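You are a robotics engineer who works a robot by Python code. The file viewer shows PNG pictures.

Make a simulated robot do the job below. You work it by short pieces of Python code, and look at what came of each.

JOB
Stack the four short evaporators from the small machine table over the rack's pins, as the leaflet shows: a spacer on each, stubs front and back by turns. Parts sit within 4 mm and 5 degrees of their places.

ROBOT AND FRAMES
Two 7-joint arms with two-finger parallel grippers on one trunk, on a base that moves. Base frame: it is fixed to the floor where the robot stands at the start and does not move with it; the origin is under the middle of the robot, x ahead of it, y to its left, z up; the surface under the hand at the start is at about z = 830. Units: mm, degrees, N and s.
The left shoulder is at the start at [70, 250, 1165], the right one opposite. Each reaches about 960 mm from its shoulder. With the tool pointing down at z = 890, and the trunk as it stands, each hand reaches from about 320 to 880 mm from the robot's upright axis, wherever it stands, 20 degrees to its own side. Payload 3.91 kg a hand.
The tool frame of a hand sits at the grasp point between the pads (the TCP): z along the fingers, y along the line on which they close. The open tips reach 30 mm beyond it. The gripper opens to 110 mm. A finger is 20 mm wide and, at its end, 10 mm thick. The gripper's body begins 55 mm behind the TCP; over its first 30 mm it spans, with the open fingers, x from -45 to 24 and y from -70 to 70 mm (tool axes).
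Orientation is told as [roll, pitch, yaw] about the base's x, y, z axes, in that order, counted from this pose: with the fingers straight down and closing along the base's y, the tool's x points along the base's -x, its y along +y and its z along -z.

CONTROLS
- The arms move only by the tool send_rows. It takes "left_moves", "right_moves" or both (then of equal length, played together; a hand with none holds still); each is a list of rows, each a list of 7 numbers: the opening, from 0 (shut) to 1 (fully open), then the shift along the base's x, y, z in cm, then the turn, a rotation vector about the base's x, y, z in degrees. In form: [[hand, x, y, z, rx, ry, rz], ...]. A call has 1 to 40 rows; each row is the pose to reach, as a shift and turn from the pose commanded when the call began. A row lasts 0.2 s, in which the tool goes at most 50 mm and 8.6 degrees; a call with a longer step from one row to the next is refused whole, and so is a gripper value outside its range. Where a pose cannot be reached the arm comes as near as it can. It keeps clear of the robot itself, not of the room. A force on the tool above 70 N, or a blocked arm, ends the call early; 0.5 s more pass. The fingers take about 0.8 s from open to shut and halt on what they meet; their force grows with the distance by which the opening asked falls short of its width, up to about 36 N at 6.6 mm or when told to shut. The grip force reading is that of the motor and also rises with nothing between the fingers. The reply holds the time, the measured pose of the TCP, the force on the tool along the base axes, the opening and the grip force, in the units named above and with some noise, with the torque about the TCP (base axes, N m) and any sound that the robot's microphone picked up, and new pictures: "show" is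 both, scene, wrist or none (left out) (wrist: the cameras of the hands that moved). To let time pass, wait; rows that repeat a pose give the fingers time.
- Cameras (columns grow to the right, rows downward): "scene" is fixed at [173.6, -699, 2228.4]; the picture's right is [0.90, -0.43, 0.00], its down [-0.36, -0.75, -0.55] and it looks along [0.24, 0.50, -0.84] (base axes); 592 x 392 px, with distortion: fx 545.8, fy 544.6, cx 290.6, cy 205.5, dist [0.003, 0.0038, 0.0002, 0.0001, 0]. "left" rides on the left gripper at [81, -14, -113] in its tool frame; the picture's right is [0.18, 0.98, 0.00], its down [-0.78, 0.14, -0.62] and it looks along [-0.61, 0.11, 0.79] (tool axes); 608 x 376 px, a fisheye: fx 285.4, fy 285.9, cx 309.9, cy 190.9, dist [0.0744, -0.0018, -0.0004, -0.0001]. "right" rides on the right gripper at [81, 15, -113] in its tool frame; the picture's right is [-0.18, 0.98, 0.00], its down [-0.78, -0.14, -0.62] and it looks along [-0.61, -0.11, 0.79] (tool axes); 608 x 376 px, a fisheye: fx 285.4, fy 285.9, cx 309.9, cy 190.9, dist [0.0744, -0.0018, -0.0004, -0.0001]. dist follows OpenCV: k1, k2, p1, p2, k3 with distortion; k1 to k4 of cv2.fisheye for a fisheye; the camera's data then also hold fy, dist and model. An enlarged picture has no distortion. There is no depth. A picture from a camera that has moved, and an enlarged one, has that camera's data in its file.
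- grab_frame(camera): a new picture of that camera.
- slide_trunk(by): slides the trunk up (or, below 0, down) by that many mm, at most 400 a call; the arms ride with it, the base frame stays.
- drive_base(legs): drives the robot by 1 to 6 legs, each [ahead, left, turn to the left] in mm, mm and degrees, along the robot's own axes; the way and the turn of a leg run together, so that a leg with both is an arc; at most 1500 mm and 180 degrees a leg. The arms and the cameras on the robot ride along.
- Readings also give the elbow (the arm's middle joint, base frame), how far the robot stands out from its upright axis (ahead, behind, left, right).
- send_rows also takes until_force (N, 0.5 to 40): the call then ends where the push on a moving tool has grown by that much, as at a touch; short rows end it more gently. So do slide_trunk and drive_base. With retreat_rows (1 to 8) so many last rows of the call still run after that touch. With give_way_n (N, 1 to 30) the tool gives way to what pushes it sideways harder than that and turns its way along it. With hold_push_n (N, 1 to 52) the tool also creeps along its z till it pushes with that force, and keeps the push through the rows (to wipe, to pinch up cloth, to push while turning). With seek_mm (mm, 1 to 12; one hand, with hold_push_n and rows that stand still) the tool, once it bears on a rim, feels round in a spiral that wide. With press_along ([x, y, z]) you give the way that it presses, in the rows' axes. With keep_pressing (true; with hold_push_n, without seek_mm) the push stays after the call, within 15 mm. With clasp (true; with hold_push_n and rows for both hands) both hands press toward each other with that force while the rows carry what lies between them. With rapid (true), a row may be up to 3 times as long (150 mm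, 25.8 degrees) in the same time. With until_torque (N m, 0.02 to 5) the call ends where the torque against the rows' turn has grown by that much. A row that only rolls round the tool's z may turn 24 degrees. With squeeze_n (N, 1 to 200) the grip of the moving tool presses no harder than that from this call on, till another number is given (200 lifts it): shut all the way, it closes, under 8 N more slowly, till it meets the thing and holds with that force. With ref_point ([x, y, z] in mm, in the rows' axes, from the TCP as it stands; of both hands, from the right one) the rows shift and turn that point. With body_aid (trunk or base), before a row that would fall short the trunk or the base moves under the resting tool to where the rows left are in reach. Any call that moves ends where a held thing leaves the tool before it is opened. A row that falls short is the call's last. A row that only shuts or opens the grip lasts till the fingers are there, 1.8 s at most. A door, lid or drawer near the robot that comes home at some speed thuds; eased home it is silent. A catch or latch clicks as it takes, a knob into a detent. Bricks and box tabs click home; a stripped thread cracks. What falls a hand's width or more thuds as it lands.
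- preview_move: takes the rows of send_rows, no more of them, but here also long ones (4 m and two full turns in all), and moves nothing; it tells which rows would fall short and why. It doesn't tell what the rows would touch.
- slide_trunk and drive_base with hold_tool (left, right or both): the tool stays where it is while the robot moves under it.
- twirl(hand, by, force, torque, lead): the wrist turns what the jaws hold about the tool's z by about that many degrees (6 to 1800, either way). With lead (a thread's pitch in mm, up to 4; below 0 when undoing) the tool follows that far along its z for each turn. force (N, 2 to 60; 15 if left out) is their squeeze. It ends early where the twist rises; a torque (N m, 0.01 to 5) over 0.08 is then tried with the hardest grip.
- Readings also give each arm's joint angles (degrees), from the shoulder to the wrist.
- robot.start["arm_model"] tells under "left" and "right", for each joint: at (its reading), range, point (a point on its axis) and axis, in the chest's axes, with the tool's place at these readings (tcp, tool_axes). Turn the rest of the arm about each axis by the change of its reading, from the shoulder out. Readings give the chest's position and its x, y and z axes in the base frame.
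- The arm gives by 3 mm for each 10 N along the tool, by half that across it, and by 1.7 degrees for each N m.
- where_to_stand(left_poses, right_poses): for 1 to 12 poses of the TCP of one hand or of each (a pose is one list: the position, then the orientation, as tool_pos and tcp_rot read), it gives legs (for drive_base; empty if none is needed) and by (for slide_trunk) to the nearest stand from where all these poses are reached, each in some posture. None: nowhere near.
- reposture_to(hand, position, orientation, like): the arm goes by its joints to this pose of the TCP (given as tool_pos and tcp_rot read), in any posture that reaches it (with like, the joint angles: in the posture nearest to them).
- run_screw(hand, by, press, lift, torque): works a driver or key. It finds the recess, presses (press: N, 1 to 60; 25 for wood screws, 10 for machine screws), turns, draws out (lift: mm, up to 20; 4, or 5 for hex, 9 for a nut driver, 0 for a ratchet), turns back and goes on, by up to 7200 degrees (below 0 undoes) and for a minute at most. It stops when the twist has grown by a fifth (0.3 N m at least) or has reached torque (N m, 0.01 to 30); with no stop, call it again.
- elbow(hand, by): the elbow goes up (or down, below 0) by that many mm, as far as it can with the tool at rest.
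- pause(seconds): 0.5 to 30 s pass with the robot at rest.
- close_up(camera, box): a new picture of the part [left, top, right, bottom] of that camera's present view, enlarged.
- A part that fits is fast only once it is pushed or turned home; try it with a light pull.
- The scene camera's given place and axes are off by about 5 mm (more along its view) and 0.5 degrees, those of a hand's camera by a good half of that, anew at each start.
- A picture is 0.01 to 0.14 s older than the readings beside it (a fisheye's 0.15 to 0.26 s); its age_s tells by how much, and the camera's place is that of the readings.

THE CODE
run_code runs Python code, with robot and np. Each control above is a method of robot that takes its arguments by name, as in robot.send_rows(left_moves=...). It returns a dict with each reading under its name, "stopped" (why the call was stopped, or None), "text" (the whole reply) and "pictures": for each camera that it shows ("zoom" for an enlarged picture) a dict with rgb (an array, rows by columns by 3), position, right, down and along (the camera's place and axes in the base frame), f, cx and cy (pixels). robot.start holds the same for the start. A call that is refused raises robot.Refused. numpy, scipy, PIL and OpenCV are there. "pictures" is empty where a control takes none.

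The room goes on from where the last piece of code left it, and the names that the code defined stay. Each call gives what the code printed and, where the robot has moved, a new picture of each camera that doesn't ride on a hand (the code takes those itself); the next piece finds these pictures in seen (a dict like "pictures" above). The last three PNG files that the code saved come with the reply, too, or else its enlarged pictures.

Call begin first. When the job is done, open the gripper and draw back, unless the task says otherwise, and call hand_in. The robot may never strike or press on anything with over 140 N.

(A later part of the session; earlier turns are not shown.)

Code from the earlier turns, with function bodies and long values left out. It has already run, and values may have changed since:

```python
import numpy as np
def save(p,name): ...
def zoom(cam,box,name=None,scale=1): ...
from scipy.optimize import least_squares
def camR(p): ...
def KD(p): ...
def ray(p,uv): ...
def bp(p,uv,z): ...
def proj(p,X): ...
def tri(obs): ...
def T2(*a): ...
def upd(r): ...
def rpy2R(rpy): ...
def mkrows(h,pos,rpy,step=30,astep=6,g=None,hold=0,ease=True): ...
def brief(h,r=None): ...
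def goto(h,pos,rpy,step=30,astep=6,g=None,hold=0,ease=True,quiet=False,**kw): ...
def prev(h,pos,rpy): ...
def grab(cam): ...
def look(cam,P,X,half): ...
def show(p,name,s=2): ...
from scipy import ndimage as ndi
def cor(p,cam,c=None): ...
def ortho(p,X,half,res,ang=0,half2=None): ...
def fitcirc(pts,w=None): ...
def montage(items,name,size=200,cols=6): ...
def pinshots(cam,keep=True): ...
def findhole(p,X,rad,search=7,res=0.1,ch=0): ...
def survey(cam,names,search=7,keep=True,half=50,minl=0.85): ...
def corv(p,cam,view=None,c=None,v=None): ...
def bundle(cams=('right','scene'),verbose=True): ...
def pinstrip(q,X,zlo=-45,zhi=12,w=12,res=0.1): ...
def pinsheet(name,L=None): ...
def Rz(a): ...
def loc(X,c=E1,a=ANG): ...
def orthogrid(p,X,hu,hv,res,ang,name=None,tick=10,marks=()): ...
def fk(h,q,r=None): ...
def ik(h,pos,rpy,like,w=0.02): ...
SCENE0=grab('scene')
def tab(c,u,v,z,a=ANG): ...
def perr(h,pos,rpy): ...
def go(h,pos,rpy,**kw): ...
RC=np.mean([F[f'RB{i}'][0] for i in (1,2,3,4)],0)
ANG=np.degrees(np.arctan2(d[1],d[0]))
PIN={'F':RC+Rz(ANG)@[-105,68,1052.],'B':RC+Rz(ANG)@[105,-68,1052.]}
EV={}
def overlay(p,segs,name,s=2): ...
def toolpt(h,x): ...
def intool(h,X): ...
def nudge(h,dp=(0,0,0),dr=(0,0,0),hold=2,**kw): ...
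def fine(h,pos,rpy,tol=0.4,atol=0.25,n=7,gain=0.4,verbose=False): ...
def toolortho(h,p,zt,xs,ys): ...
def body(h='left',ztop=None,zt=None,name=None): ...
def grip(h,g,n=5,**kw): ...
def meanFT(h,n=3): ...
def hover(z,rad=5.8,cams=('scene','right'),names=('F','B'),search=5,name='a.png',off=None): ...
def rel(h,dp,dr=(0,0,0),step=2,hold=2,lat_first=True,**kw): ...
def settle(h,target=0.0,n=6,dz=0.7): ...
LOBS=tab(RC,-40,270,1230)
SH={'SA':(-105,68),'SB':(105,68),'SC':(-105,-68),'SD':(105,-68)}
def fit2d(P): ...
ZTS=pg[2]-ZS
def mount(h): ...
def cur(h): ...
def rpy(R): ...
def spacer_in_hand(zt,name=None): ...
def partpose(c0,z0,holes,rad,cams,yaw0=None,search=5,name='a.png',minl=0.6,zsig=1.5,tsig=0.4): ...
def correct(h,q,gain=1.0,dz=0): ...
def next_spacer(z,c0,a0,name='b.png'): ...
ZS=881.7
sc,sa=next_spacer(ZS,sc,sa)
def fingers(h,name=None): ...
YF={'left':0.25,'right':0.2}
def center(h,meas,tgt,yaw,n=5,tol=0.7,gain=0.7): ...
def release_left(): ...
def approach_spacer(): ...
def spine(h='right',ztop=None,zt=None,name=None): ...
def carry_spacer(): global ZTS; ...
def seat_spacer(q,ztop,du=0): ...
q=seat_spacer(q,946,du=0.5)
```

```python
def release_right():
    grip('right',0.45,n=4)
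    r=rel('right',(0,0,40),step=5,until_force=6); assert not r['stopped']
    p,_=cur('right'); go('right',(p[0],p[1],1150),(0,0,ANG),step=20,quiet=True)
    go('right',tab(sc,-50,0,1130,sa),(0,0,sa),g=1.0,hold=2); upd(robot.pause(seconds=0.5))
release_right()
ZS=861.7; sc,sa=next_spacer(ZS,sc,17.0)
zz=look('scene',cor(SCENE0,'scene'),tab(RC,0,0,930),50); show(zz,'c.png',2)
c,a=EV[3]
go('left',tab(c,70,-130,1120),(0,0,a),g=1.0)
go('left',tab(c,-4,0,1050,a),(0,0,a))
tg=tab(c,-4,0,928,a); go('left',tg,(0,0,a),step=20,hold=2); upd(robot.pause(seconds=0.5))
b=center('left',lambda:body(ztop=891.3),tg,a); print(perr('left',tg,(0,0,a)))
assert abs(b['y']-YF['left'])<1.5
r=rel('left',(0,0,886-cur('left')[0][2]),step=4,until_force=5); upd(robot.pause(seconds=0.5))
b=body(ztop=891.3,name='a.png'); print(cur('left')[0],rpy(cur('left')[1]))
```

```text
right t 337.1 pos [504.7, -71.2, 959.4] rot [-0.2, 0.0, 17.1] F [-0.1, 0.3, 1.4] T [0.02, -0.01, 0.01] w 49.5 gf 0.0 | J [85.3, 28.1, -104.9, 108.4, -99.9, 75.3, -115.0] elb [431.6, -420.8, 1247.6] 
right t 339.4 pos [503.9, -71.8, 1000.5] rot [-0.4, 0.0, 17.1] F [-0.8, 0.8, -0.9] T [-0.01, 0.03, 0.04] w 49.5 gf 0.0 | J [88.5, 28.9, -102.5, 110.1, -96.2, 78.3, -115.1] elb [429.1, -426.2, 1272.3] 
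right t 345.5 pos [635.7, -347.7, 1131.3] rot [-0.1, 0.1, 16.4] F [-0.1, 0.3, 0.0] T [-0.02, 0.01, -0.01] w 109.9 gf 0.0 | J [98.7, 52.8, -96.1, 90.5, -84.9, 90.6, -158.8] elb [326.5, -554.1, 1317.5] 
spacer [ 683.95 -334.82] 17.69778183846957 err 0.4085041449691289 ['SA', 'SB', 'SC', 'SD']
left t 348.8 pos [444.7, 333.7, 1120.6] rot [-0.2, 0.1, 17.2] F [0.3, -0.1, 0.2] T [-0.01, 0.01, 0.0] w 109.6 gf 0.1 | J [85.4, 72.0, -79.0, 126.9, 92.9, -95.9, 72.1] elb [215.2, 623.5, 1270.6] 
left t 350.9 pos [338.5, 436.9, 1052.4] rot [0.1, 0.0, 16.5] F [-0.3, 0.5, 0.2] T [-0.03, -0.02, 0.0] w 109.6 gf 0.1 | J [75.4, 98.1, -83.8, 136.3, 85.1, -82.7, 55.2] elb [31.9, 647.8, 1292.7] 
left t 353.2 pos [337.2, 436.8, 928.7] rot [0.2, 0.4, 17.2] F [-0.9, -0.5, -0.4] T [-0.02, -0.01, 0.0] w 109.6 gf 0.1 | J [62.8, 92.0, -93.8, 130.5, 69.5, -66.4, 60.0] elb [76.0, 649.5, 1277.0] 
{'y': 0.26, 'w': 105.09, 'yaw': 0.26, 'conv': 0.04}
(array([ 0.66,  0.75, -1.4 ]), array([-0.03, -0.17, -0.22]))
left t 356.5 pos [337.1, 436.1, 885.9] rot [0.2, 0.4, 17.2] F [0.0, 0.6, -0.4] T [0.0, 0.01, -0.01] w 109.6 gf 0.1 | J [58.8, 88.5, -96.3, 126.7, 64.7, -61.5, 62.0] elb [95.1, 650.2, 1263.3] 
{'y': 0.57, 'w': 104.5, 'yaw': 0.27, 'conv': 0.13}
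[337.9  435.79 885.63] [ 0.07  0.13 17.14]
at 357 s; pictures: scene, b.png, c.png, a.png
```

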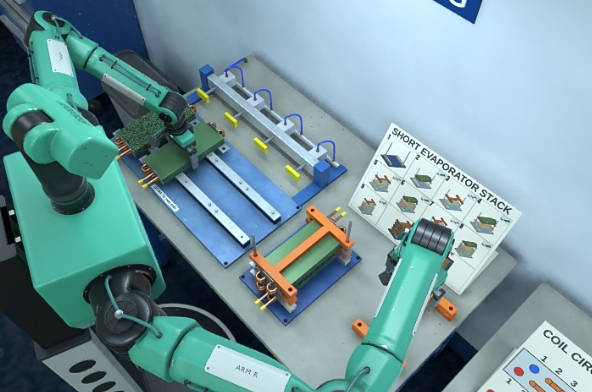

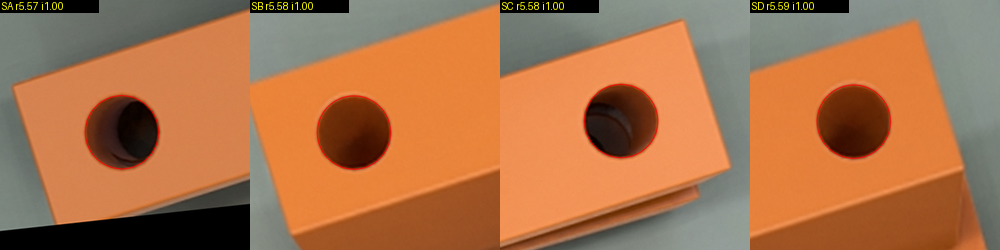

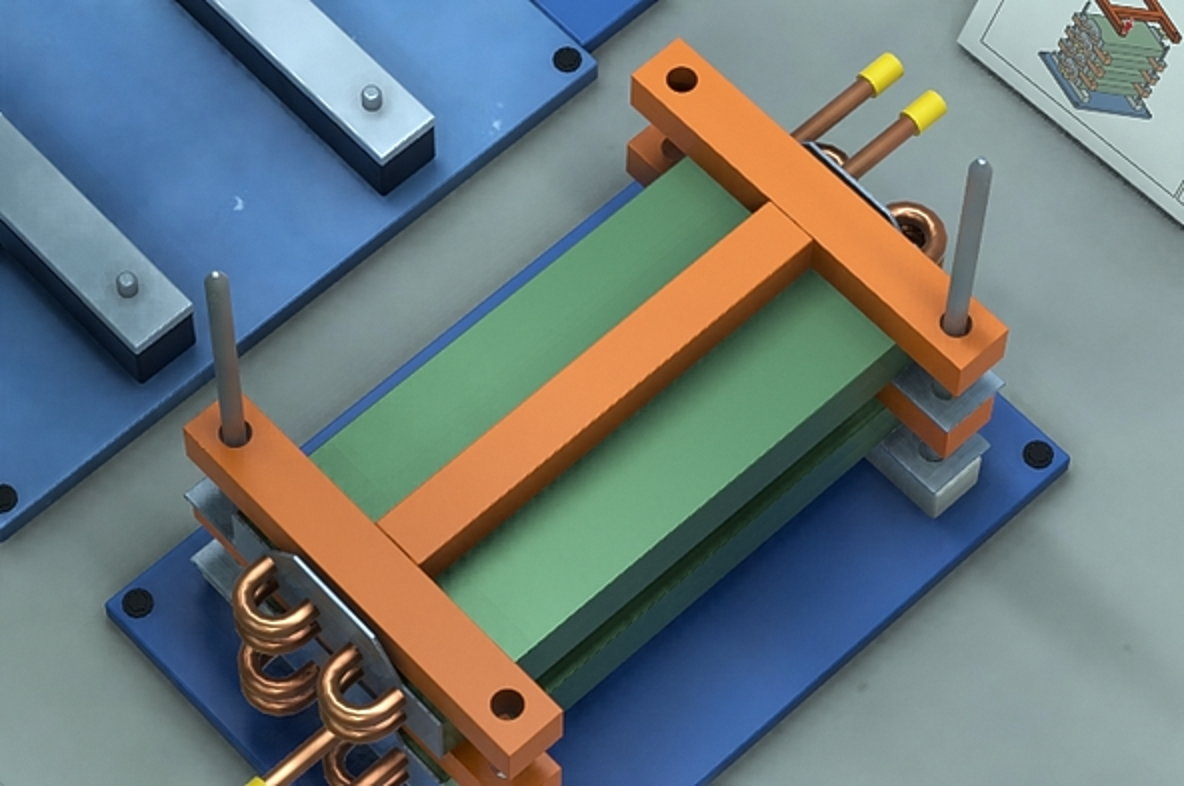

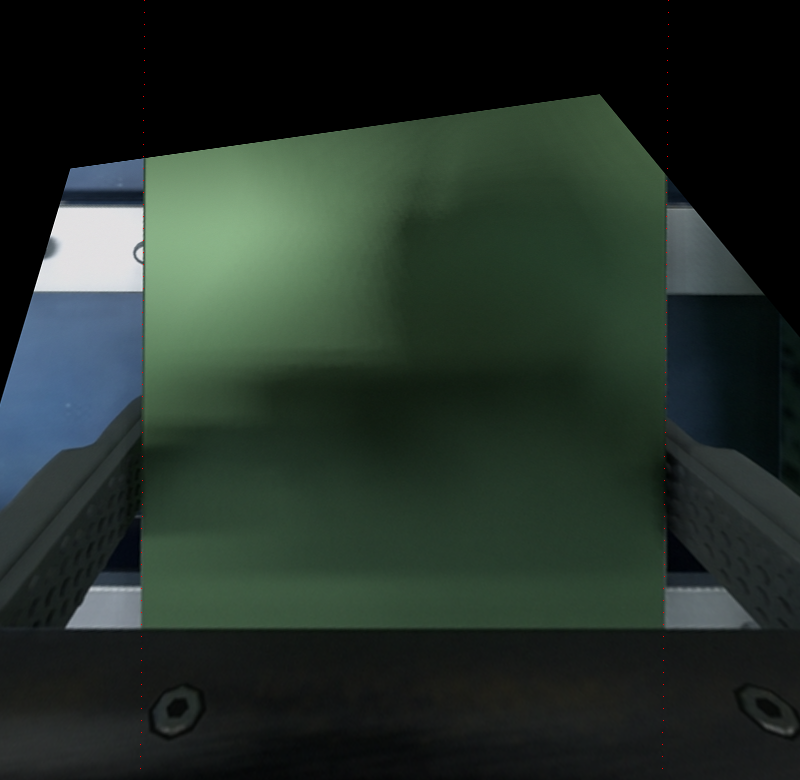

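```python
grip('left',0.0,squeeze_n=28); upd(robot.pause(seconds=0.5))
pg,Rg=cur('left'); IH=intool('left',c); print('centre in tool',IH)
r=rel('left',(0,0,30),step=5,until_force=20); f,t=meanFT('left',2); print(f,t); assert -4.5<f[2]<-2 and not r['stopped']
go('left',(pg[0],pg[1],1000),(0,0,a),step=25,quiet=True)
go('left',(480,220,1130),(0,0,ANG),step=25)
b=body(zt=pg[2]-891.3)
tg=tab(RC,IH[0],-b['y'],1130); go('left',tg,(0,0,ANG),step=20,quiet=True)
tg[2]=1084; go('left',tg,(0,0,ANG),step=10,hold=2); upd(robot.pause(seconds=0.5)); print(perr('left',tg,(0,0,ANG)))
res=hover(cur('left')[0][2]-21,cams=('scene',))
```

```text
left t 358.4 pos [337.4, 436.4, 886.2] rot [0.2, 0.4, 17.2] F [-0.1, -1.0, 0.0] T [-0.09, -0.04, 0.01] w 105.7 gf 25.6 | J [58.8, 88.5, -96.2, 126.7, 64.8, -61.5, 62.0] elb [95.1, 650.2, 1263.3] 
centre in tool [-3.32  0.18 19.97]
left t 360.7 pos [336.4, 437.9, 915.5] rot [0.1, 0.4, 17.2] F [0.1, -0.3, -3.7] T [0.0, -0.02, 0.01] w 105.7 gf 25.7 | J [60.5, 91.0, -93.5, 129.3, 68.1, -64.9, 60.4] elb [81.4, 650.6, 1272.6] 
[-0.12 -0.27 -3.02] [ 0.01  0.01 -0.01]
left t 366.8 pos [479.1, 218.8, 1128.9] rot [0.3, -0.1, 17.2] F [0.2, -0.6, -3.3] T [0.01, 0.0, 0.06] w 105.7 gf 25.2 | J [85.8, 52.2, -77.2, 122.2, 92.5, -99.6, 87.1] elb [330.5, 555.8, 1257.4] 
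{'y': -1.79, 'w': 107.59, 'yaw': -0.27, 'conv': 0.88}
left t 373.2 pos [500.9, -71.5, 1083.4] rot [-0.1, 0.0, 16.7] F [-1.1, -0.3, -2.5] T [0.01, 0.01, 0.01] w 105.7 gf 25.3 | J [85.1, 9.7, -83.7, 98.7, 85.8, -96.0, 105.3] elb [467.2, 301.4, 1240.4] 
(array([0.39, 0.9 , 0.12]), array([0.1 , 0.19, 0.21]))
scene F hole-pin u,v [0.93 0.61] r 5.79 inl 0.79
scene B hole-pin u,v [ 0.96 -0.35] r 5.82 inl 1.00
at 374 s; pictures: scene, a.png
```

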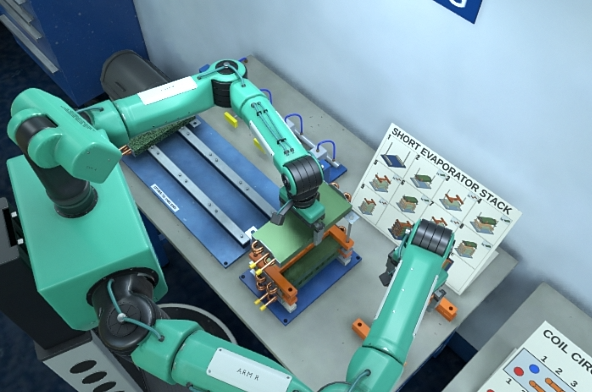

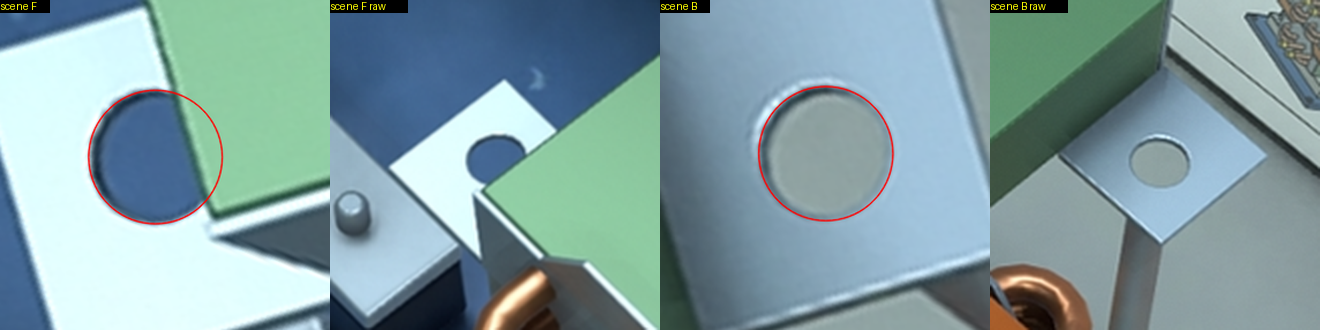

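```python
def hoff(res,z):
    e={n:((res['scene',n][1]['X']-PIN[n])@Rz(ANG))[:2] for n in 'FB'}
    m=(e['F']+e['B'])/2; d=(e['B']-e['F'])/2; yaw=np.degrees((105*d[1]+68*d[0])/(105**2+68**2)); print('offset',m,'yaw %.2f'%yaw); return m,yaw
m,yw=hoff(res,0)
r=rel('left',Rz(ANG)@[-0.6*m[0],-0.6*m[1],-27],dr=(0,0,-0.6*yw),step=2.5,until_force=4); assert not r['stopped']; upd(robot.pause(seconds=0.5))
res=hover(cur('left')[0][2]-20.5,cams=('scene',),name='b.png'); m,yw=hoff(res,0); assert np.abs(m).max()<2
r=rel('left',Rz(ANG)@[-0.5*m[0],-0.5*m[1],987-cur('left')[0][2]],dr=(0,0,-0.5*yw),step=4.5,until_force=5); print(meanFT('left',1),cur('left')[0],rpy(cur('left')[1]))
res=hover(cur('left')[0][2]-20.5,cams=('scene',)); m,yw=hoff(res,0)
```

```text
offset [0.95 0.13] yaw -0.18
left t 376.5 pos [501.0, -72.1, 1057.1] rot [0.0, 0.0, 17.3] F [0.1, -0.4, -3.0] T [0.05, 0.03, 0.0] w 105.7 gf 25.6 | J [82.9, 9.8, -85.3, 98.6, 83.4, -94.4, 105.6] elb [466.2, 296.5, 1221.0] 
scene F hole-pin u,v [-0.16 -0.42] r 5.84 inl 0.61
scene B hole-pin u,v [0.96 0.36] r 5.80 inl 0.76
offset [ 0.4  -0.03] yaw 0.29
left t 380.8 pos [500.7, -72.4, 987.4] rot [0.0, 0.0, 17.3] F [-0.4, -0.1, -2.7] T [-0.03, 0.03, -0.01] w 105.7 gf 25.8 | J [77.7, 9.8, -89.9, 97.1, 77.5, -89.4, 104.7] elb [457.7, 298.2, 1186.7] 
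(array([ 0.3 ,  0.  , -3.21]), array([-0.02,  0.02,  0.02])) [500.41 -72.95 985.32] [-0.04  0.05 17.32]
scene F hole-pin u,v [0.04 0.43] r 5.89 inl 0.61
scene B hole-pin u,v [1.18 0.92] r 5.75 inl 0.83
offset [0.61 0.68] yaw 0.24
at 381 s; pictures: scene, b.png, a.png
```

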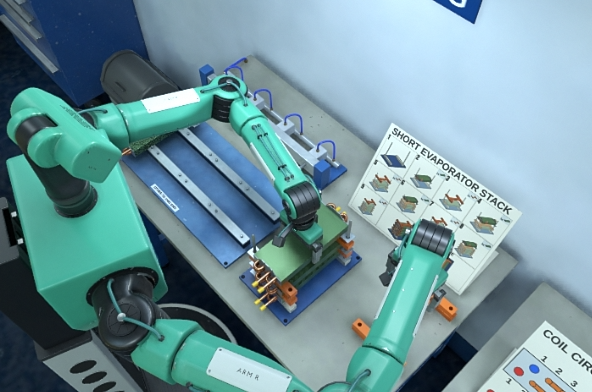

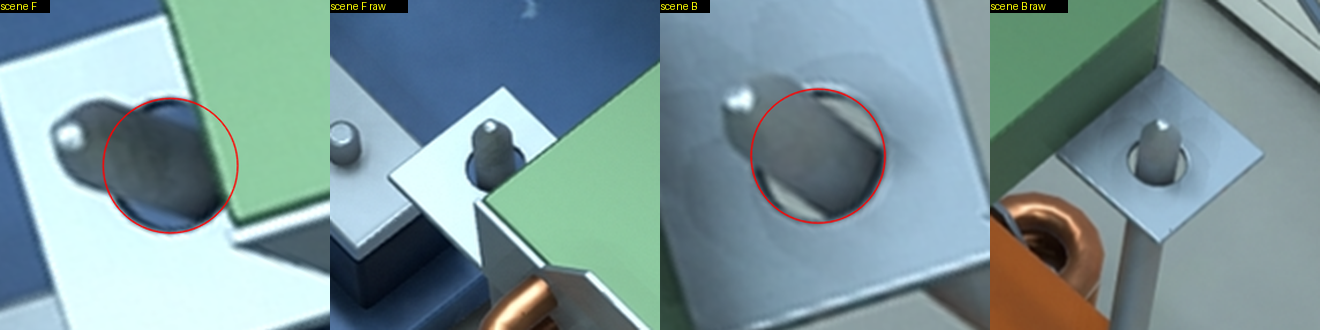

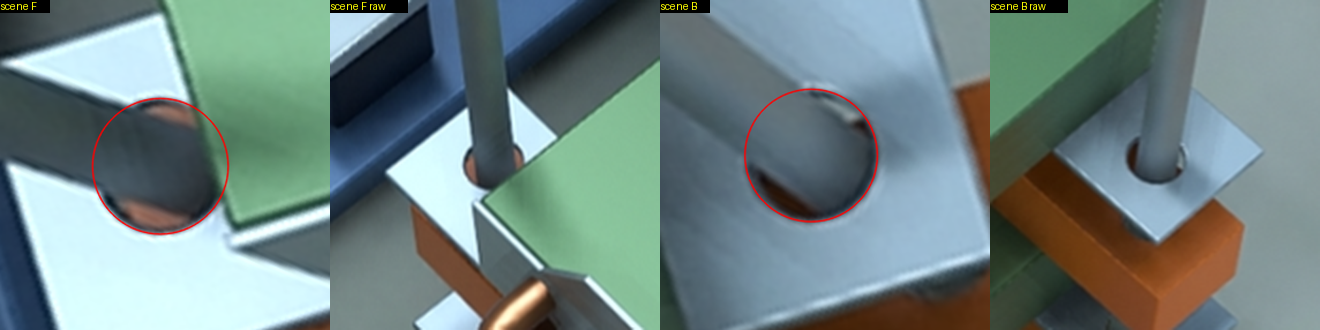

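```python
r=rel('left',(0,0,-26),step=1.2,until_force=4); print(settle('left',-0.9,dz=0.6),cur('left')[0],rpy(cur('left')[1]))
res=hover(947.0,cams=('scene',)); m,yw=hoff(res,0)
```

```text
left t 385.7 pos [501.1, -71.3, 969.3] rot [0.1, 0.1, 17.3] F [-0.2, -1.1, -3.2] T [0.03, 0.09, -0.02] w 105.7 gf 25.2 | J [76.2, 9.7, -90.8, 96.2, 76.1, -88.3, 104.1] elb [455.5, 296.0, 1174.8] STOP:stopped in row 19 (left hand): the force on the tool changed by as much as was asked; the commanded pose now lies on the row's line, as far along as the tool got
z [499.8  -72.44 967.16] [ 0.25 -0.01 -2.34] [0.03 0.12 0.02]
z [499.28 -72.53 967.02] [ 0.05  0.   -0.69] [-0.05  0.23 -0.07]
True [499.28 -72.53 967.02] [ 0.12  0.15 17.38]
scene F hole-pin u,v [-0.65  0.73] r 5.84 inl 0.65
scene B hole-pin u,v [0.02 1.12] r 5.77 inl 0.85
offset [-0.31  0.93] yaw 0.16
at 387 s; pictures: scene, a.png
```

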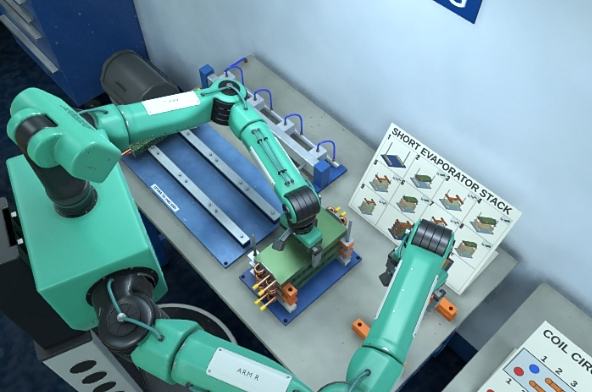

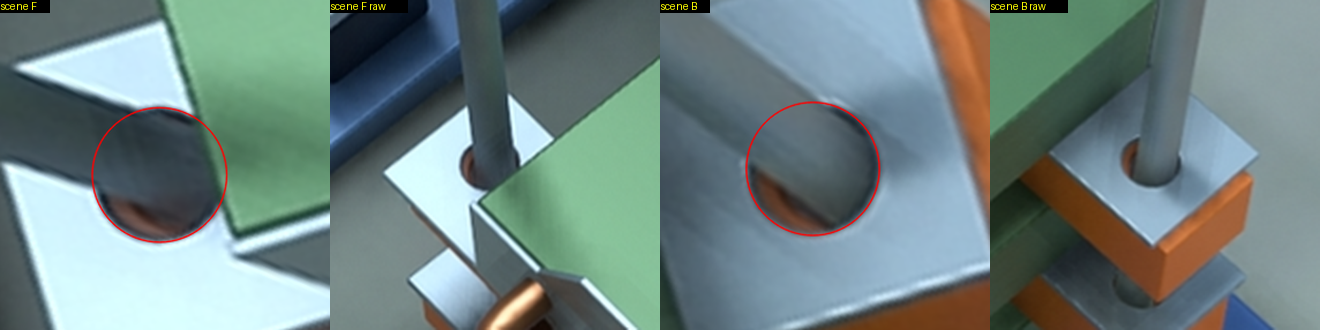

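```python
release_left()
res=hover(947.0,cams=('scene',),name='c.png'); m,yw=hoff(res,0)
ih=approach_spacer(); assert abs(ih[0])<4 and abs(ih[1])<2.5
q=carry_spacer()
```

```text
left t 388.4 pos [500.5, -71.8, 967.9] rot [0.2, 0.2, 17.3] F [0.2, -0.7, 0.0] T [0.02, 0.0, 0.02] w 109.9 gf 0.1 | J [76.1, 9.7, -90.9, 96.0, 76.1, -88.3, 104.0] elb [457.6, 297.5, 1175.8] 
left t 390.8 pos [501.2, -72.2, 1012.8] rot [0.2, 0.2, 17.3] F [-0.6, -0.4, 0.2] T [-0.02, 0.0, 0.01] w 109.9 gf 0.1 | J [79.0, 9.7, -87.6, 97.5, 79.4, -91.9, 104.7] elb [462.4, 297.1, 1192.8] 
left t 396.6 pos [387.4, 177.0, 1230.8] rot [-0.3, 0.0, 17.2] F [0.0, 0.3, 0.3] T [-0.01, 0.03, 0.02] w 19.2 gf 0.0 | J [99.3, 48.0, -72.0, 131.8, 111.5, -103.6, 104.4] elb [346.6, 531.7, 1327.2] 
scene F hole-pin u,v [-0.58  0.72] r 5.84 inl 0.61
scene B hole-pin u,v [0.01 1.08] r 5.75 inl 0.82
offset [-0.28  0.9 ] yaw 0.14
right t 400.6 pos [684.6, -333.8, 900.7] rot [0.1, 0.5, 17.7] F [-0.4, 1.5, 0.3] T [-0.02, -0.03, -0.03] w 49.3 gf 0.1 | J [78.8, 42.0, -99.3, 73.0, -93.0, 71.7, -165.6] elb [371.7, -501.8, 1210.7] 
{'y': 0.1, 'yaw': 0.0}
right t 402.8 pos [682.3, -333.4, 875.4] rot [0.1, 0.5, 17.7] F [0.1, -0.1, -0.6] T [0.05, 0.03, -0.05] w 49.3 gf 0.1 | J [78.1, 41.1, -101.4, 71.5, -92.5, 69.1, -166.0] elb [378.0, -498.6, 1201.1] 
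[ 684.04 -334.13  876.98] [ 0.26  0.32 17.74]
{'y': -0.1, 'yaw': 0.0}
in hand x 0.50 y -0.10 yaw 0.00
right t 405.3 pos [682.3, -333.1, 877.2] rot [0.1, 0.3, 17.6] F [-0.2, 0.2, 1.5] T [-0.29, 0.25, -0.02] w 21.1 gf 27.7 | J [78.1, 41.1, -101.4, 71.6, -92.7, 69.1, -165.8] elb [379.4, -496.2, 1205.5] 
right t 408.0 pos [684.3, -332.7, 906.9] rot [0.1, 0.4, 17.6] F [0.6, -0.5, -1.9] T [-0.02, -0.02, -0.01] w 21.1 gf 28.0 | J [80.4, 42.3, -100.7, 73.8, -92.1, 71.7, -165.1] elb [378.4, -504.1, 1217.0] 
[-0.01 -0.15 -1.31] [-0.01 -0.   -0.02]
{'y': 0.31, 'yaw': -0.01}
in hand x 0.80 y 0.31 yaw -0.01
right t 418.6 pos [504.3, -68.6, 1095.2] rot [-0.1, 0.1, 17.1] F [0.8, 0.2, -1.4] T [-0.01, 0.01, -0.01] w 21.1 gf 28.2 | J [97.1, 30.0, -95.8, 112.0, -85.2, 85.7, -115.6] elb [426.3, -434.6, 1313.7] 
   scene SA [-2.59  0.22]
   scene SC [-2.32  0.39]
   scene SD [-1.86  0.94]
   left SB [-2.82  3.15]
   left SC [-1.78  4.23]
   left SD [-2.75  3.55]
pose vs rack u,v,z [  -1.57    1.46 1078.95] rpy [-0.05 -0.23  0.13] n 6 maxres 1.7
 tool [ 504.2   -71.37 1095.19] [ 0.    0.01 17.08] [504.6, -69.9, 1095.6] [-0.1, 0.1, 17.1]
   scene SA [-1.72 -0.9 ]
   scene SC [-1.46 -0.68]
   scene SD [-1.09 -0.16]
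   left SB [-2.2   2.53]
   left SC [-0.8   3.92]
   left SD [-2.16  3.18]
pose vs rack u,v,z [  -0.56    0.54 1078.71] rpy [-0.04 -0.24  0.12] n 6 maxres 1.7
at 420 s; pictures: scene, c.png, b.png, a.png
```

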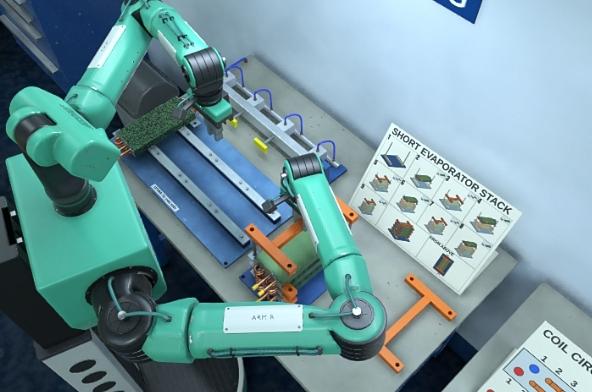

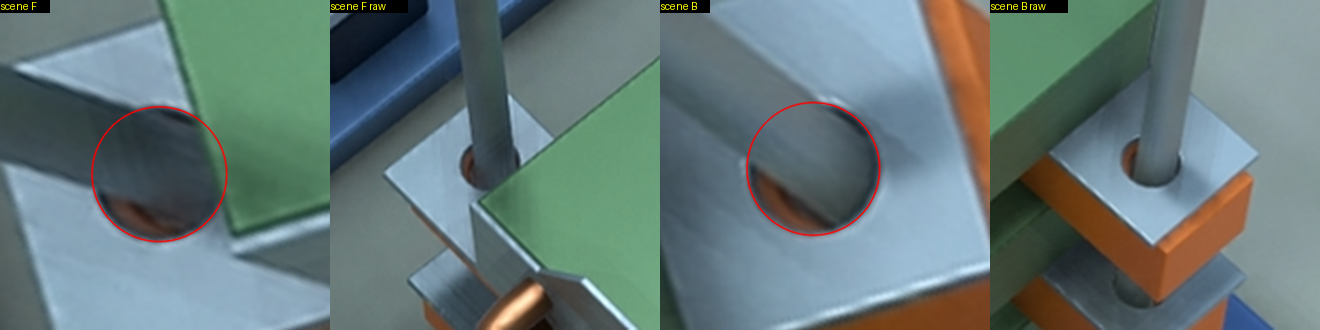

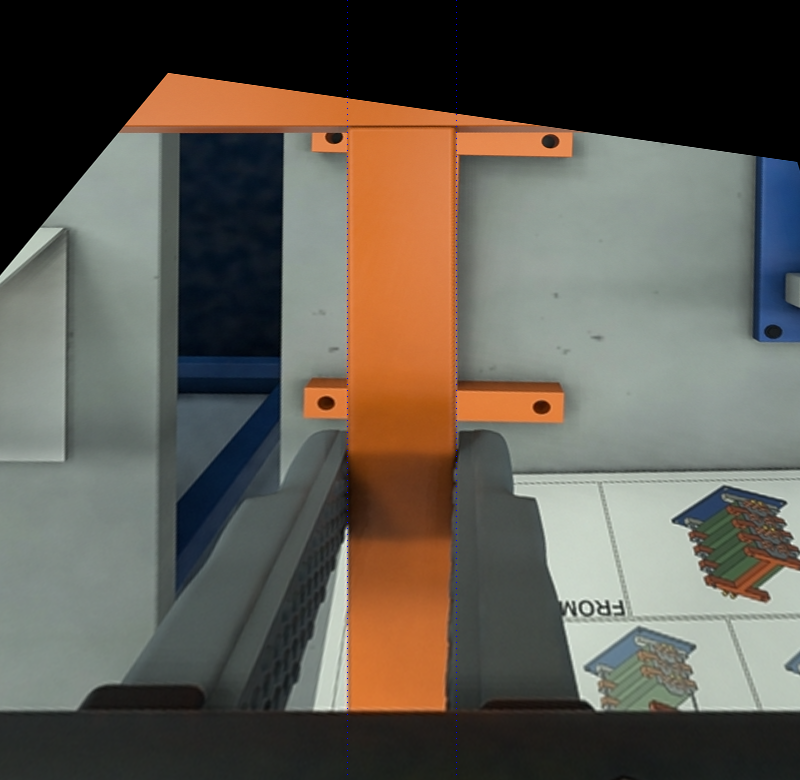

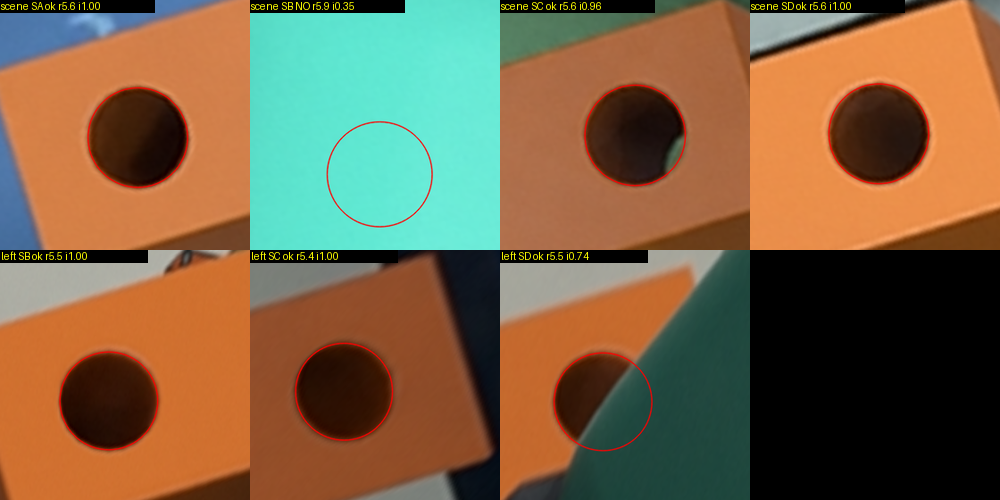

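```python
nudge('right',Rz(ANG)@[0.4,-0.2,0])
q=seat_spacer(q,992.5,du=0.0)
```

```text
right t 424.8 pos [504.1, -72.0, 1056.9] rot [-0.1, 0.1, 17.1] F [-1.0, -0.1, -1.4] T [-0.01, 0.0, -0.02] w 21.1 gf 28.1 | J [93.7, 29.8, -97.9, 111.6, -89.3, 83.2, -115.6] elb [425.1, -433.0, 1292.1] 
   scene SA [-0.93 -0.8 ]
   scene SC [-0.69 -0.68]
   scene SD [-0.18 -0.13]
   left SB [-1.18  2.03]
   left SC [-0.24  3.08]
   left SD [-1.26  2.1 ]
pose vs rack u,v,z [   0.07    0.38 1040.2 ] rpy [-0.06 -0.28  0.1 ] n 6 maxres 1.7
right t 427.3 pos [504.4, -71.4, 1027.5] rot [-0.1, 0.1, 17.1] F [-0.4, 0.4, -1.8] T [-0.01, -0.04, 0.01] w 21.1 gf 28.2 | J [91.6, 29.5, -100.2, 111.2, -92.2, 80.8, -115.3] elb [428.5, -430.8, 1280.0] 
   scene SA [-1.49 -1.14]
   scene SC [-1.3  -1.04]
   scene SD [-0.88 -0.48]
   left SB [-1.86  1.95]
   left SD [-1.69  2.44]
pose vs rack u,v,z [  -0.35    0.22 1010.91] rpy [ 0.01 -0.26  0.12] n 5 maxres 1.7
right t 432.4 pos [505.5, -70.9, 1007.5] rot [0.1, 0.2, 17.1] F [-0.4, 0.6, -0.4] T [0.06, -0.01, -0.01] w 21.1 gf 27.7 | J [89.8, 29.2, -101.1, 110.4, -94.0, 79.6, -115.5] elb [430.0, -425.8, 1272.6] STOP:stopped in row 20 (right hand): the force on the tool changed by as much as was asked; the commanded pose now lies on the row's line, as far along as the tool got
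z [ 505.27  -70.94 1008.  ] [ 0.08 -0.05 -0.5 ] [0.03 0.05 0.  ]
z [ 505.07  -70.93 1008.  ] [ 0.2  -0.45  2.46] [ 0.08 -0.12 -0.09]
True
   scene SA [-0.84 -0.55]
   scene SC [-0.75 -0.52]
   scene SD [-0.74 -0.26]
   left SB [-1.3   2.53]
   left SD [-1.45  3.39]
pose vs rack u,v,z [  0.24   0.72 991.1 ] rpy [ 0.1  -0.13  0.08] n 5 maxres 1.3
at 434 s; pictures: scene, b.png, a.png
```

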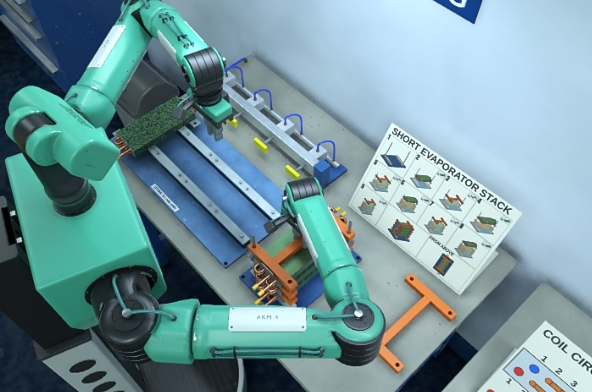

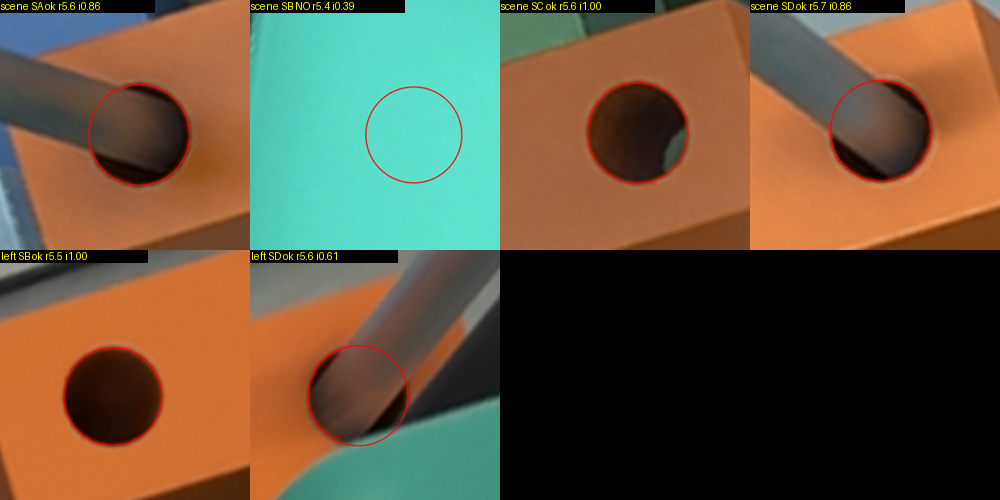

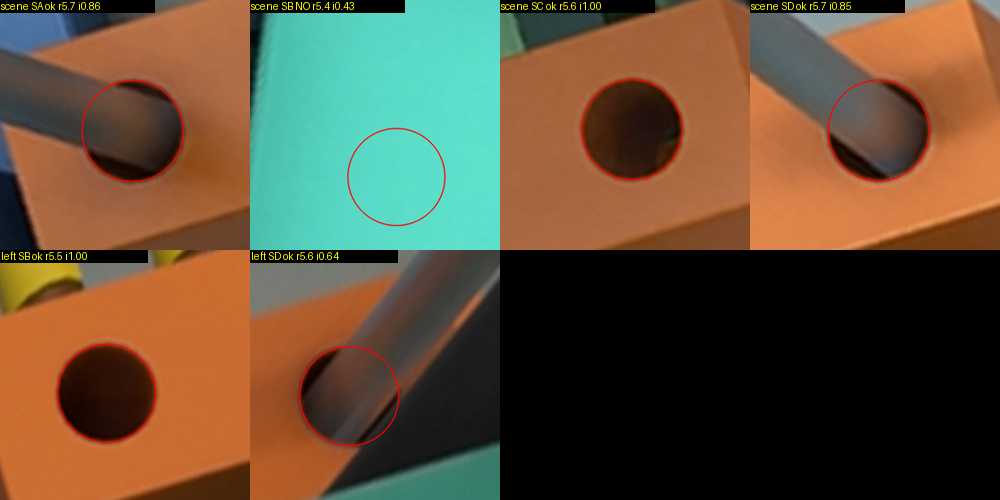

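```python
release_right()
ZS=841.7; sc,sa=next_spacer(ZS,sc,17.0)
zz=look('scene',cor(SCENE0,'scene'),tab(RC,0,0,950),55); show(zz,'c.png',2)
c,a=EV[4]
go('left',(450,330,1150),(0,0,-73),g=1.0)
go('left',tab(c,-4,0,1070,a),(0,0,a-180))
tg=tab(c,-4,0,928,a); go('left',tg,(0,0,a-180),step=20,hold=2); upd(robot.pause(seconds=0.5)); print(perr('left',tg,(0,0,a-180)))
b=body(ztop=891.3,name='a.png')
```

```text
right t 435.0 pos [504.8, -69.9, 1007.1] rot [0.0, 0.4, 17.1] F [1.1, 0.7, -0.9] T [-0.02, 0.01, 0.01] w 49.3 gf 0.1 | J [89.8, 29.1, -101.2, 110.4, -94.0, 79.6, -115.5] elb [429.9, -427.9, 1267.5] 
right t 437.2 pos [505.7, -70.2, 1046.2] rot [0.0, 0.4, 17.1] F [0.0, -0.7, -1.1] T [0.02, 0.0, -0.01] w 49.3 gf 0.1 | J [92.7, 29.8, -98.6, 111.3, -90.3, 82.5, -115.7] elb [425.8, -431.7, 1288.6] 
right t 443.0 pos [637.7, -349.4, 1129.7] rot [-0.2, -0.1, 17.7] F [0.5, 0.5, 0.3] T [0.0, 0.02, 0.01] w 110.3 gf 0.0 | J [97.9, 52.8, -94.2, 90.2, -85.6, 91.9, -160.4] elb [327.2, -554.1, 1305.7] 
spacer [ 684.09 -337.33] 16.11193976501018 err 0.2924639226052932 ['SA', 'SB', 'SC', 'SD']
left t 448.3 pos [449.9, 328.6, 1150.4] rot [0.0, 0.0, -72.9] F [1.1, 0.0, -1.2] T [0.03, 0.07, -0.01] w 110.1 gf 0.0 | J [83.2, 69.5, -70.3, 125.4, 95.7, -102.3, -16.8] elb [228.6, 616.2, 1263.1] 
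left t 452.4 pos [290.2, 581.5, 1070.4] rot [-0.1, -0.2, -163.1] F [0.0, -0.4, -0.4] T [0.0, -0.01, 0.01] w 110.1 gf 0.0 | J [73.6, 115.4, -81.1, 124.3, 92.4, -81.2, -153.9] elb [-77.3, 621.0, 1317.3] 
left t 455.0 pos [291.7, 580.1, 926.5] rot [-0.1, -0.2, -163.1] F [0.2, 0.3, -0.7] T [-0.01, -0.01, -0.01] w 110.1 gf 0.0 | J [66.5, 107.6, -98.1, 119.6, 80.3, -60.0, -149.0] elb [-24.9, 638.4, 1307.4] 
(array([-0.24, -0.07,  0.54]), array([ 0.  , -0.2 ,  0.01]))
{'y': -0.76, 'w': 104.89, 'yaw': -0.0, 'conv': 0.3}
at 456 s; pictures: scene, b.png, c.png, a.png
```

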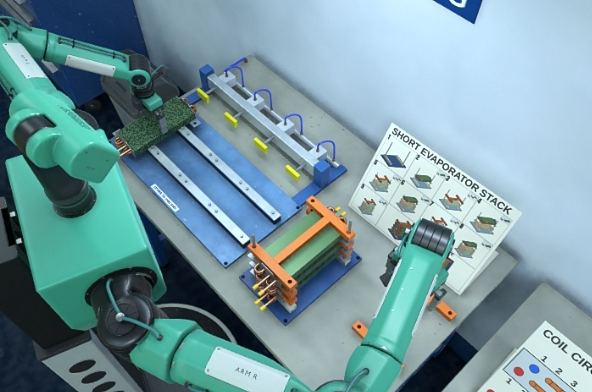

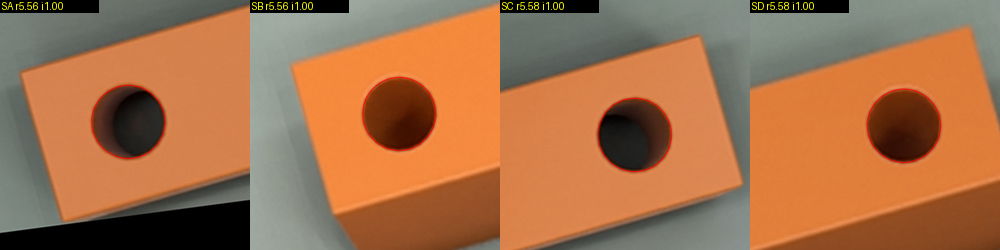

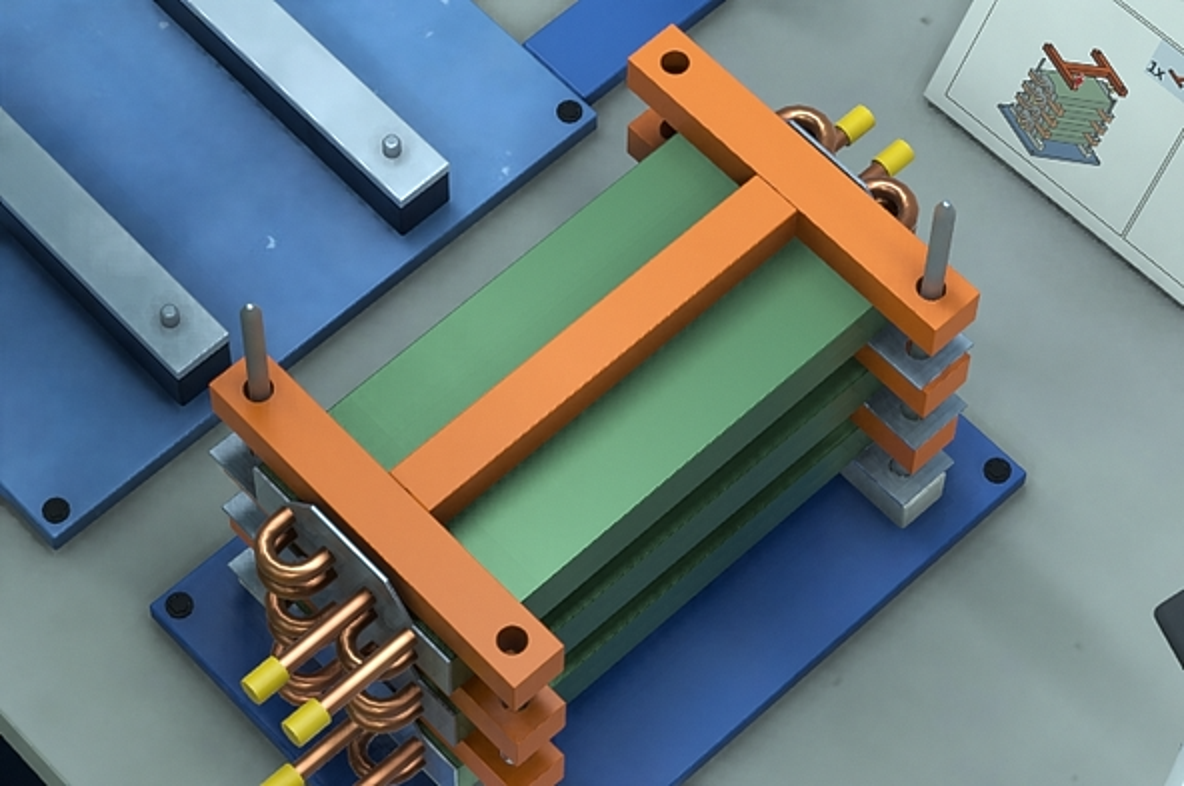

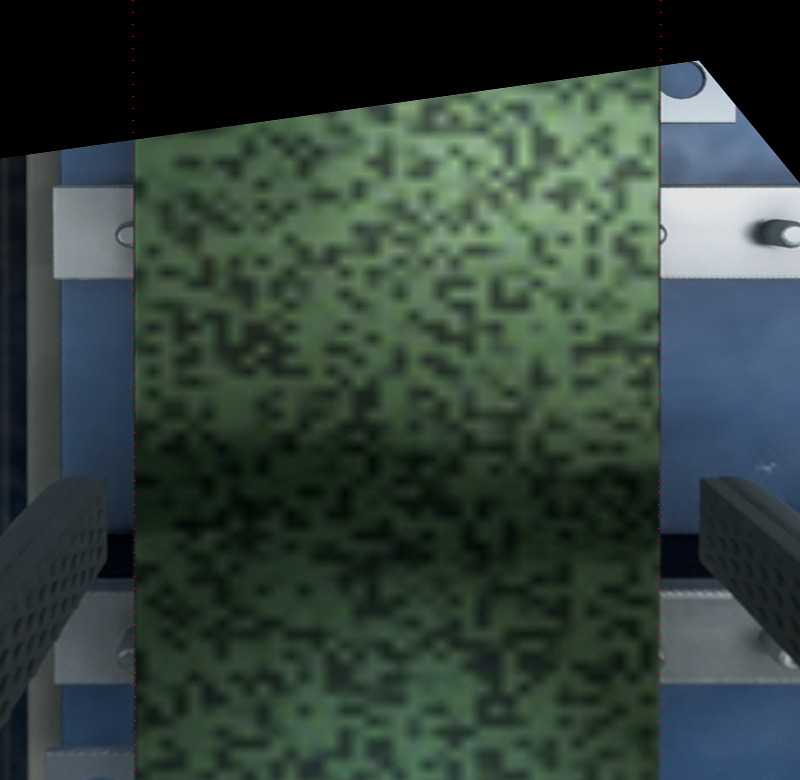

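```python
b=center('left',lambda:body(ztop=891.3),tg,a-180)
assert abs(b['y']-YF['left'])<1.5
r=rel('left',(0,0,886-cur('left')[0][2]),step=4,until_force=5); assert not r['stopped']; upd(robot.pause(seconds=0.5))
b=body(ztop=891.3); assert abs(b['y']-YF['left'])<2
grip('left',0.0,squeeze_n=28); upd(robot.pause(seconds=0.5))
pg,Rg=cur('left'); IH=intool('left',c); print('centre in tool',IH)
r=rel('left',(0,0,30),step=5,until_force=20); f,t=meanFT('left',2); print(f,t); assert -4.5<f[2]<-2 and not r['stopped']
go('left',(pg[0],pg[1],1030),(0,0,a-180),step=25,quiet=True)
go('left',(470,330,1130),(0,0,a-180),step=25,quiet=True)
go('left',(480,230,1130),(0,0,a-90),astep=5,quiet=True)
go('left',(480,200,1130),(0,0,ANG),astep=5)
tg=tab(RC,IH[0],0,1130); go('left',tg,(0,0,ANG),step=20,quiet=True)
tg[2]=1084; go('left',tg,(0,0,ANG),step=10,hold=2); upd(robot.pause(seconds=0.5)); print(perr('left',tg,(0,0,ANG)))
res=hover(cur('left')[0][2]-20.5,cams=('scene',)); m,yw=hoff(res,0)
```

```text
{'y': -0.76, 'w': 104.89, 'yaw': -0.0, 'conv': 0.3}
{'y': 0.13, 'w': 104.17, 'yaw': -0.03, 'conv': 0.07}
left t 459.5 pos [291.9, 580.1, 887.5] rot [-0.1, 0.3, -163.1] F [-0.6, -0.3, -0.2] T [-0.01, -0.01, 0.03] w 110.1 gf 0.3 | J [63.7, 104.1, -101.8, 116.9, 77.0, -53.7, -146.7] elb [-2.9, 646.1, 1296.3] 
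{'y': -0.82, 'w': 103.62, 'yaw': 0.0, 'conv': 0.01}
left t 461.4 pos [292.0, 580.1, 887.6] rot [0.0, 0.3, -163.1] F [-0.5, -1.1, -0.3] T [0.14, -0.12, 0.02] w 105.9 gf 25.6 | J [63.7, 104.1, -101.8, 116.8, 77.1, -53.7, -146.8] elb [-2.0, 641.5, 1298.9] 
centre in tool [ 5.07 -0.65 20.34]
left t 463.7 pos [290.6, 581.1, 917.6] rot [-0.1, 0.2, -163.1] F [-0.4, -0.4, -2.7] T [-0.01, 0.0, -0.01] w 105.9 gf 26.1 | J [64.3, 106.8, -98.1, 118.9, 79.6, -57.7, -148.5] elb [-17.7, 639.2, 1310.3] 
[-0.01 -0.03 -3.12] [-0.01  0.01 -0.01]
left t 478.8 pos [481.7, 203.8, 1130.6] rot [-0.2, 0.1, 17.0] F [0.2, 0.2, -2.7] T [-0.03, -0.01, 0.02] w 105.9 gf 25.7 | J [87.4, 49.7, -76.5, 121.3, 94.5, -100.4, 88.8] elb [339.9, 546.5, 1252.4] 
left t 484.7 pos [509.5, -69.0, 1085.5] rot [0.3, -0.1, 17.4] F [-0.2, 0.2, -3.0] T [0.01, -0.04, 0.01] w 105.9 gf 25.9 | J [86.3, 9.7, -83.7, 97.5, 86.9, -96.4, 104.8] elb [466.4, 296.9, 1239.0] 
(array([ 0.65, -1.23, -0.18]), array([-0.37,  0.02, -0.38]))
scene F hole-pin u,v [-0.63 -1.22] r 5.84 inl 0.74
scene B hole-pin u,v [0.69 0.7 ] r 5.83 inl 1.00
offset [ 0.03 -0.26] yaw 0.53
at 485 s; pictures: scene, a.png
```

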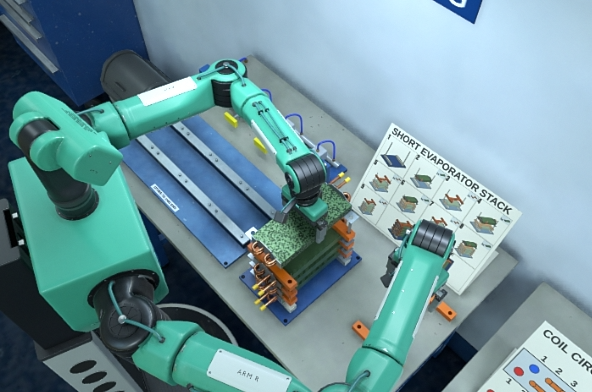

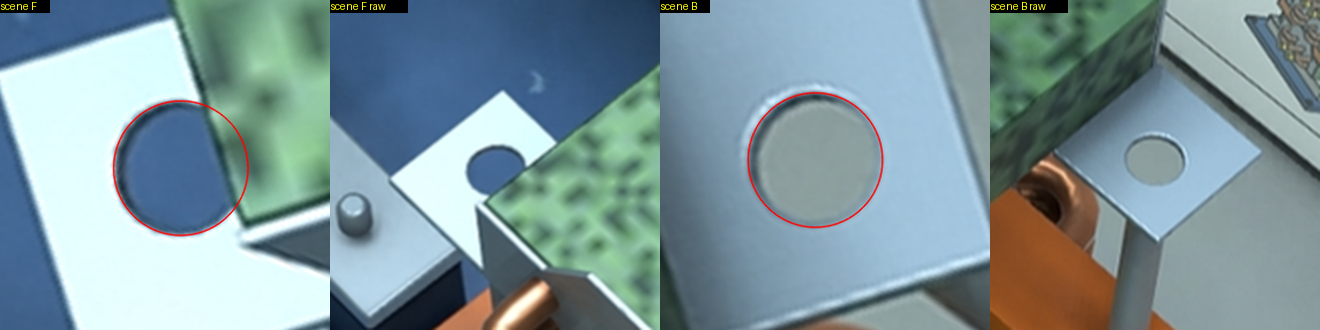

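```python
r=rel('left',Rz(ANG)@[-0.5*m[0],-0.5*m[1],-28],dr=(-0.15,0,-0.6*yw),step=2.5,until_force=4); assert not r['stopped']; upd(robot.pause(seconds=0.5))
res=hover(cur('left')[0][2]-20.3,cams=('scene',),name='b.png'); m,yw=hoff(res,0); assert np.abs(m).max()<2
r=rel('left',Rz(ANG)@[-0.5*m[0],-0.5*m[1],1030-cur('left')[0][2]],dr=(0,0,-0.4*yw),step=3,until_force=5); assert not r['stopped']
r=rel('left',(0,0,-22),step=1.2,until_force=4); print(settle('left',-0.9,dz=0.6),cur('left')[0],rpy(cur('left')[1]))
res=hover(993.5,cams=('scene',)); m,yw=hoff(res,0)
```

```text
left t 488.2 pos [509.4, -70.7, 1058.1] rot [0.1, -0.4, 17.0] F [0.2, 0.3, -2.7] T [-0.03, -0.02, -0.02] w 105.9 gf 25.0 | J [84.1, 9.9, -85.3, 97.7, 84.1, -94.5, 104.3] elb [465.3, 296.9, 1221.4] 
scene F hole-pin u,v [-0.08 -1.08] r 5.85 inl 0.56
scene B hole-pin u,v [ 1.   -0.09] r 5.82 inl 0.74
offset [ 0.46 -0.59] yaw 0.33
left t 491.6 pos [509.2, -68.6, 1030.3] rot [0.1, -0.4, 17.0] F [0.5, -0.6, -3.4] T [0.02, -0.01, -0.02] w 105.9 gf 25.9 | J [81.9, 10.1, -86.9, 97.6, 81.7, -92.8, 104.0] elb [463.7, 302.7, 1207.9] 
left t 495.0 pos [509.4, -69.7, 1016.8] rot [0.0, 0.3, 16.9] F [-1.0, -0.1, -2.6] T [-0.01, -0.05, -0.03] w 105.9 gf 25.4 | J [80.6, 10.1, -87.4, 97.0, 80.9, -91.9, 103.4] elb [461.3, 301.6, 1198.4] STOP:stopped in row 15 (left hand): the force on the tool changed by as much as was asked; the commanded pose now lies on the row's line, as far along as the tool got
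z [ 510.02  -69.01 1016.14] [-0.1  -0.04 -2.49] [-0.01 -0.02  0.02]
z [ 510.57  -68.88 1016.02] [-0.54 -0.04 -0.52] [-0.05 -0.03  0.  ]
True [ 510.57  -68.88 1016.02] [-0.05  0.12 16.88]
scene F hole-pin u,v [0.99 0.58] r 5.84 inl 0.60
scene B hole-pin u,v [1.24 0.19] r 5.72 inl 0.83
offset [1.11 0.39] yaw -0.04
at 497 s; pictures: scene, b.png, a.png
```

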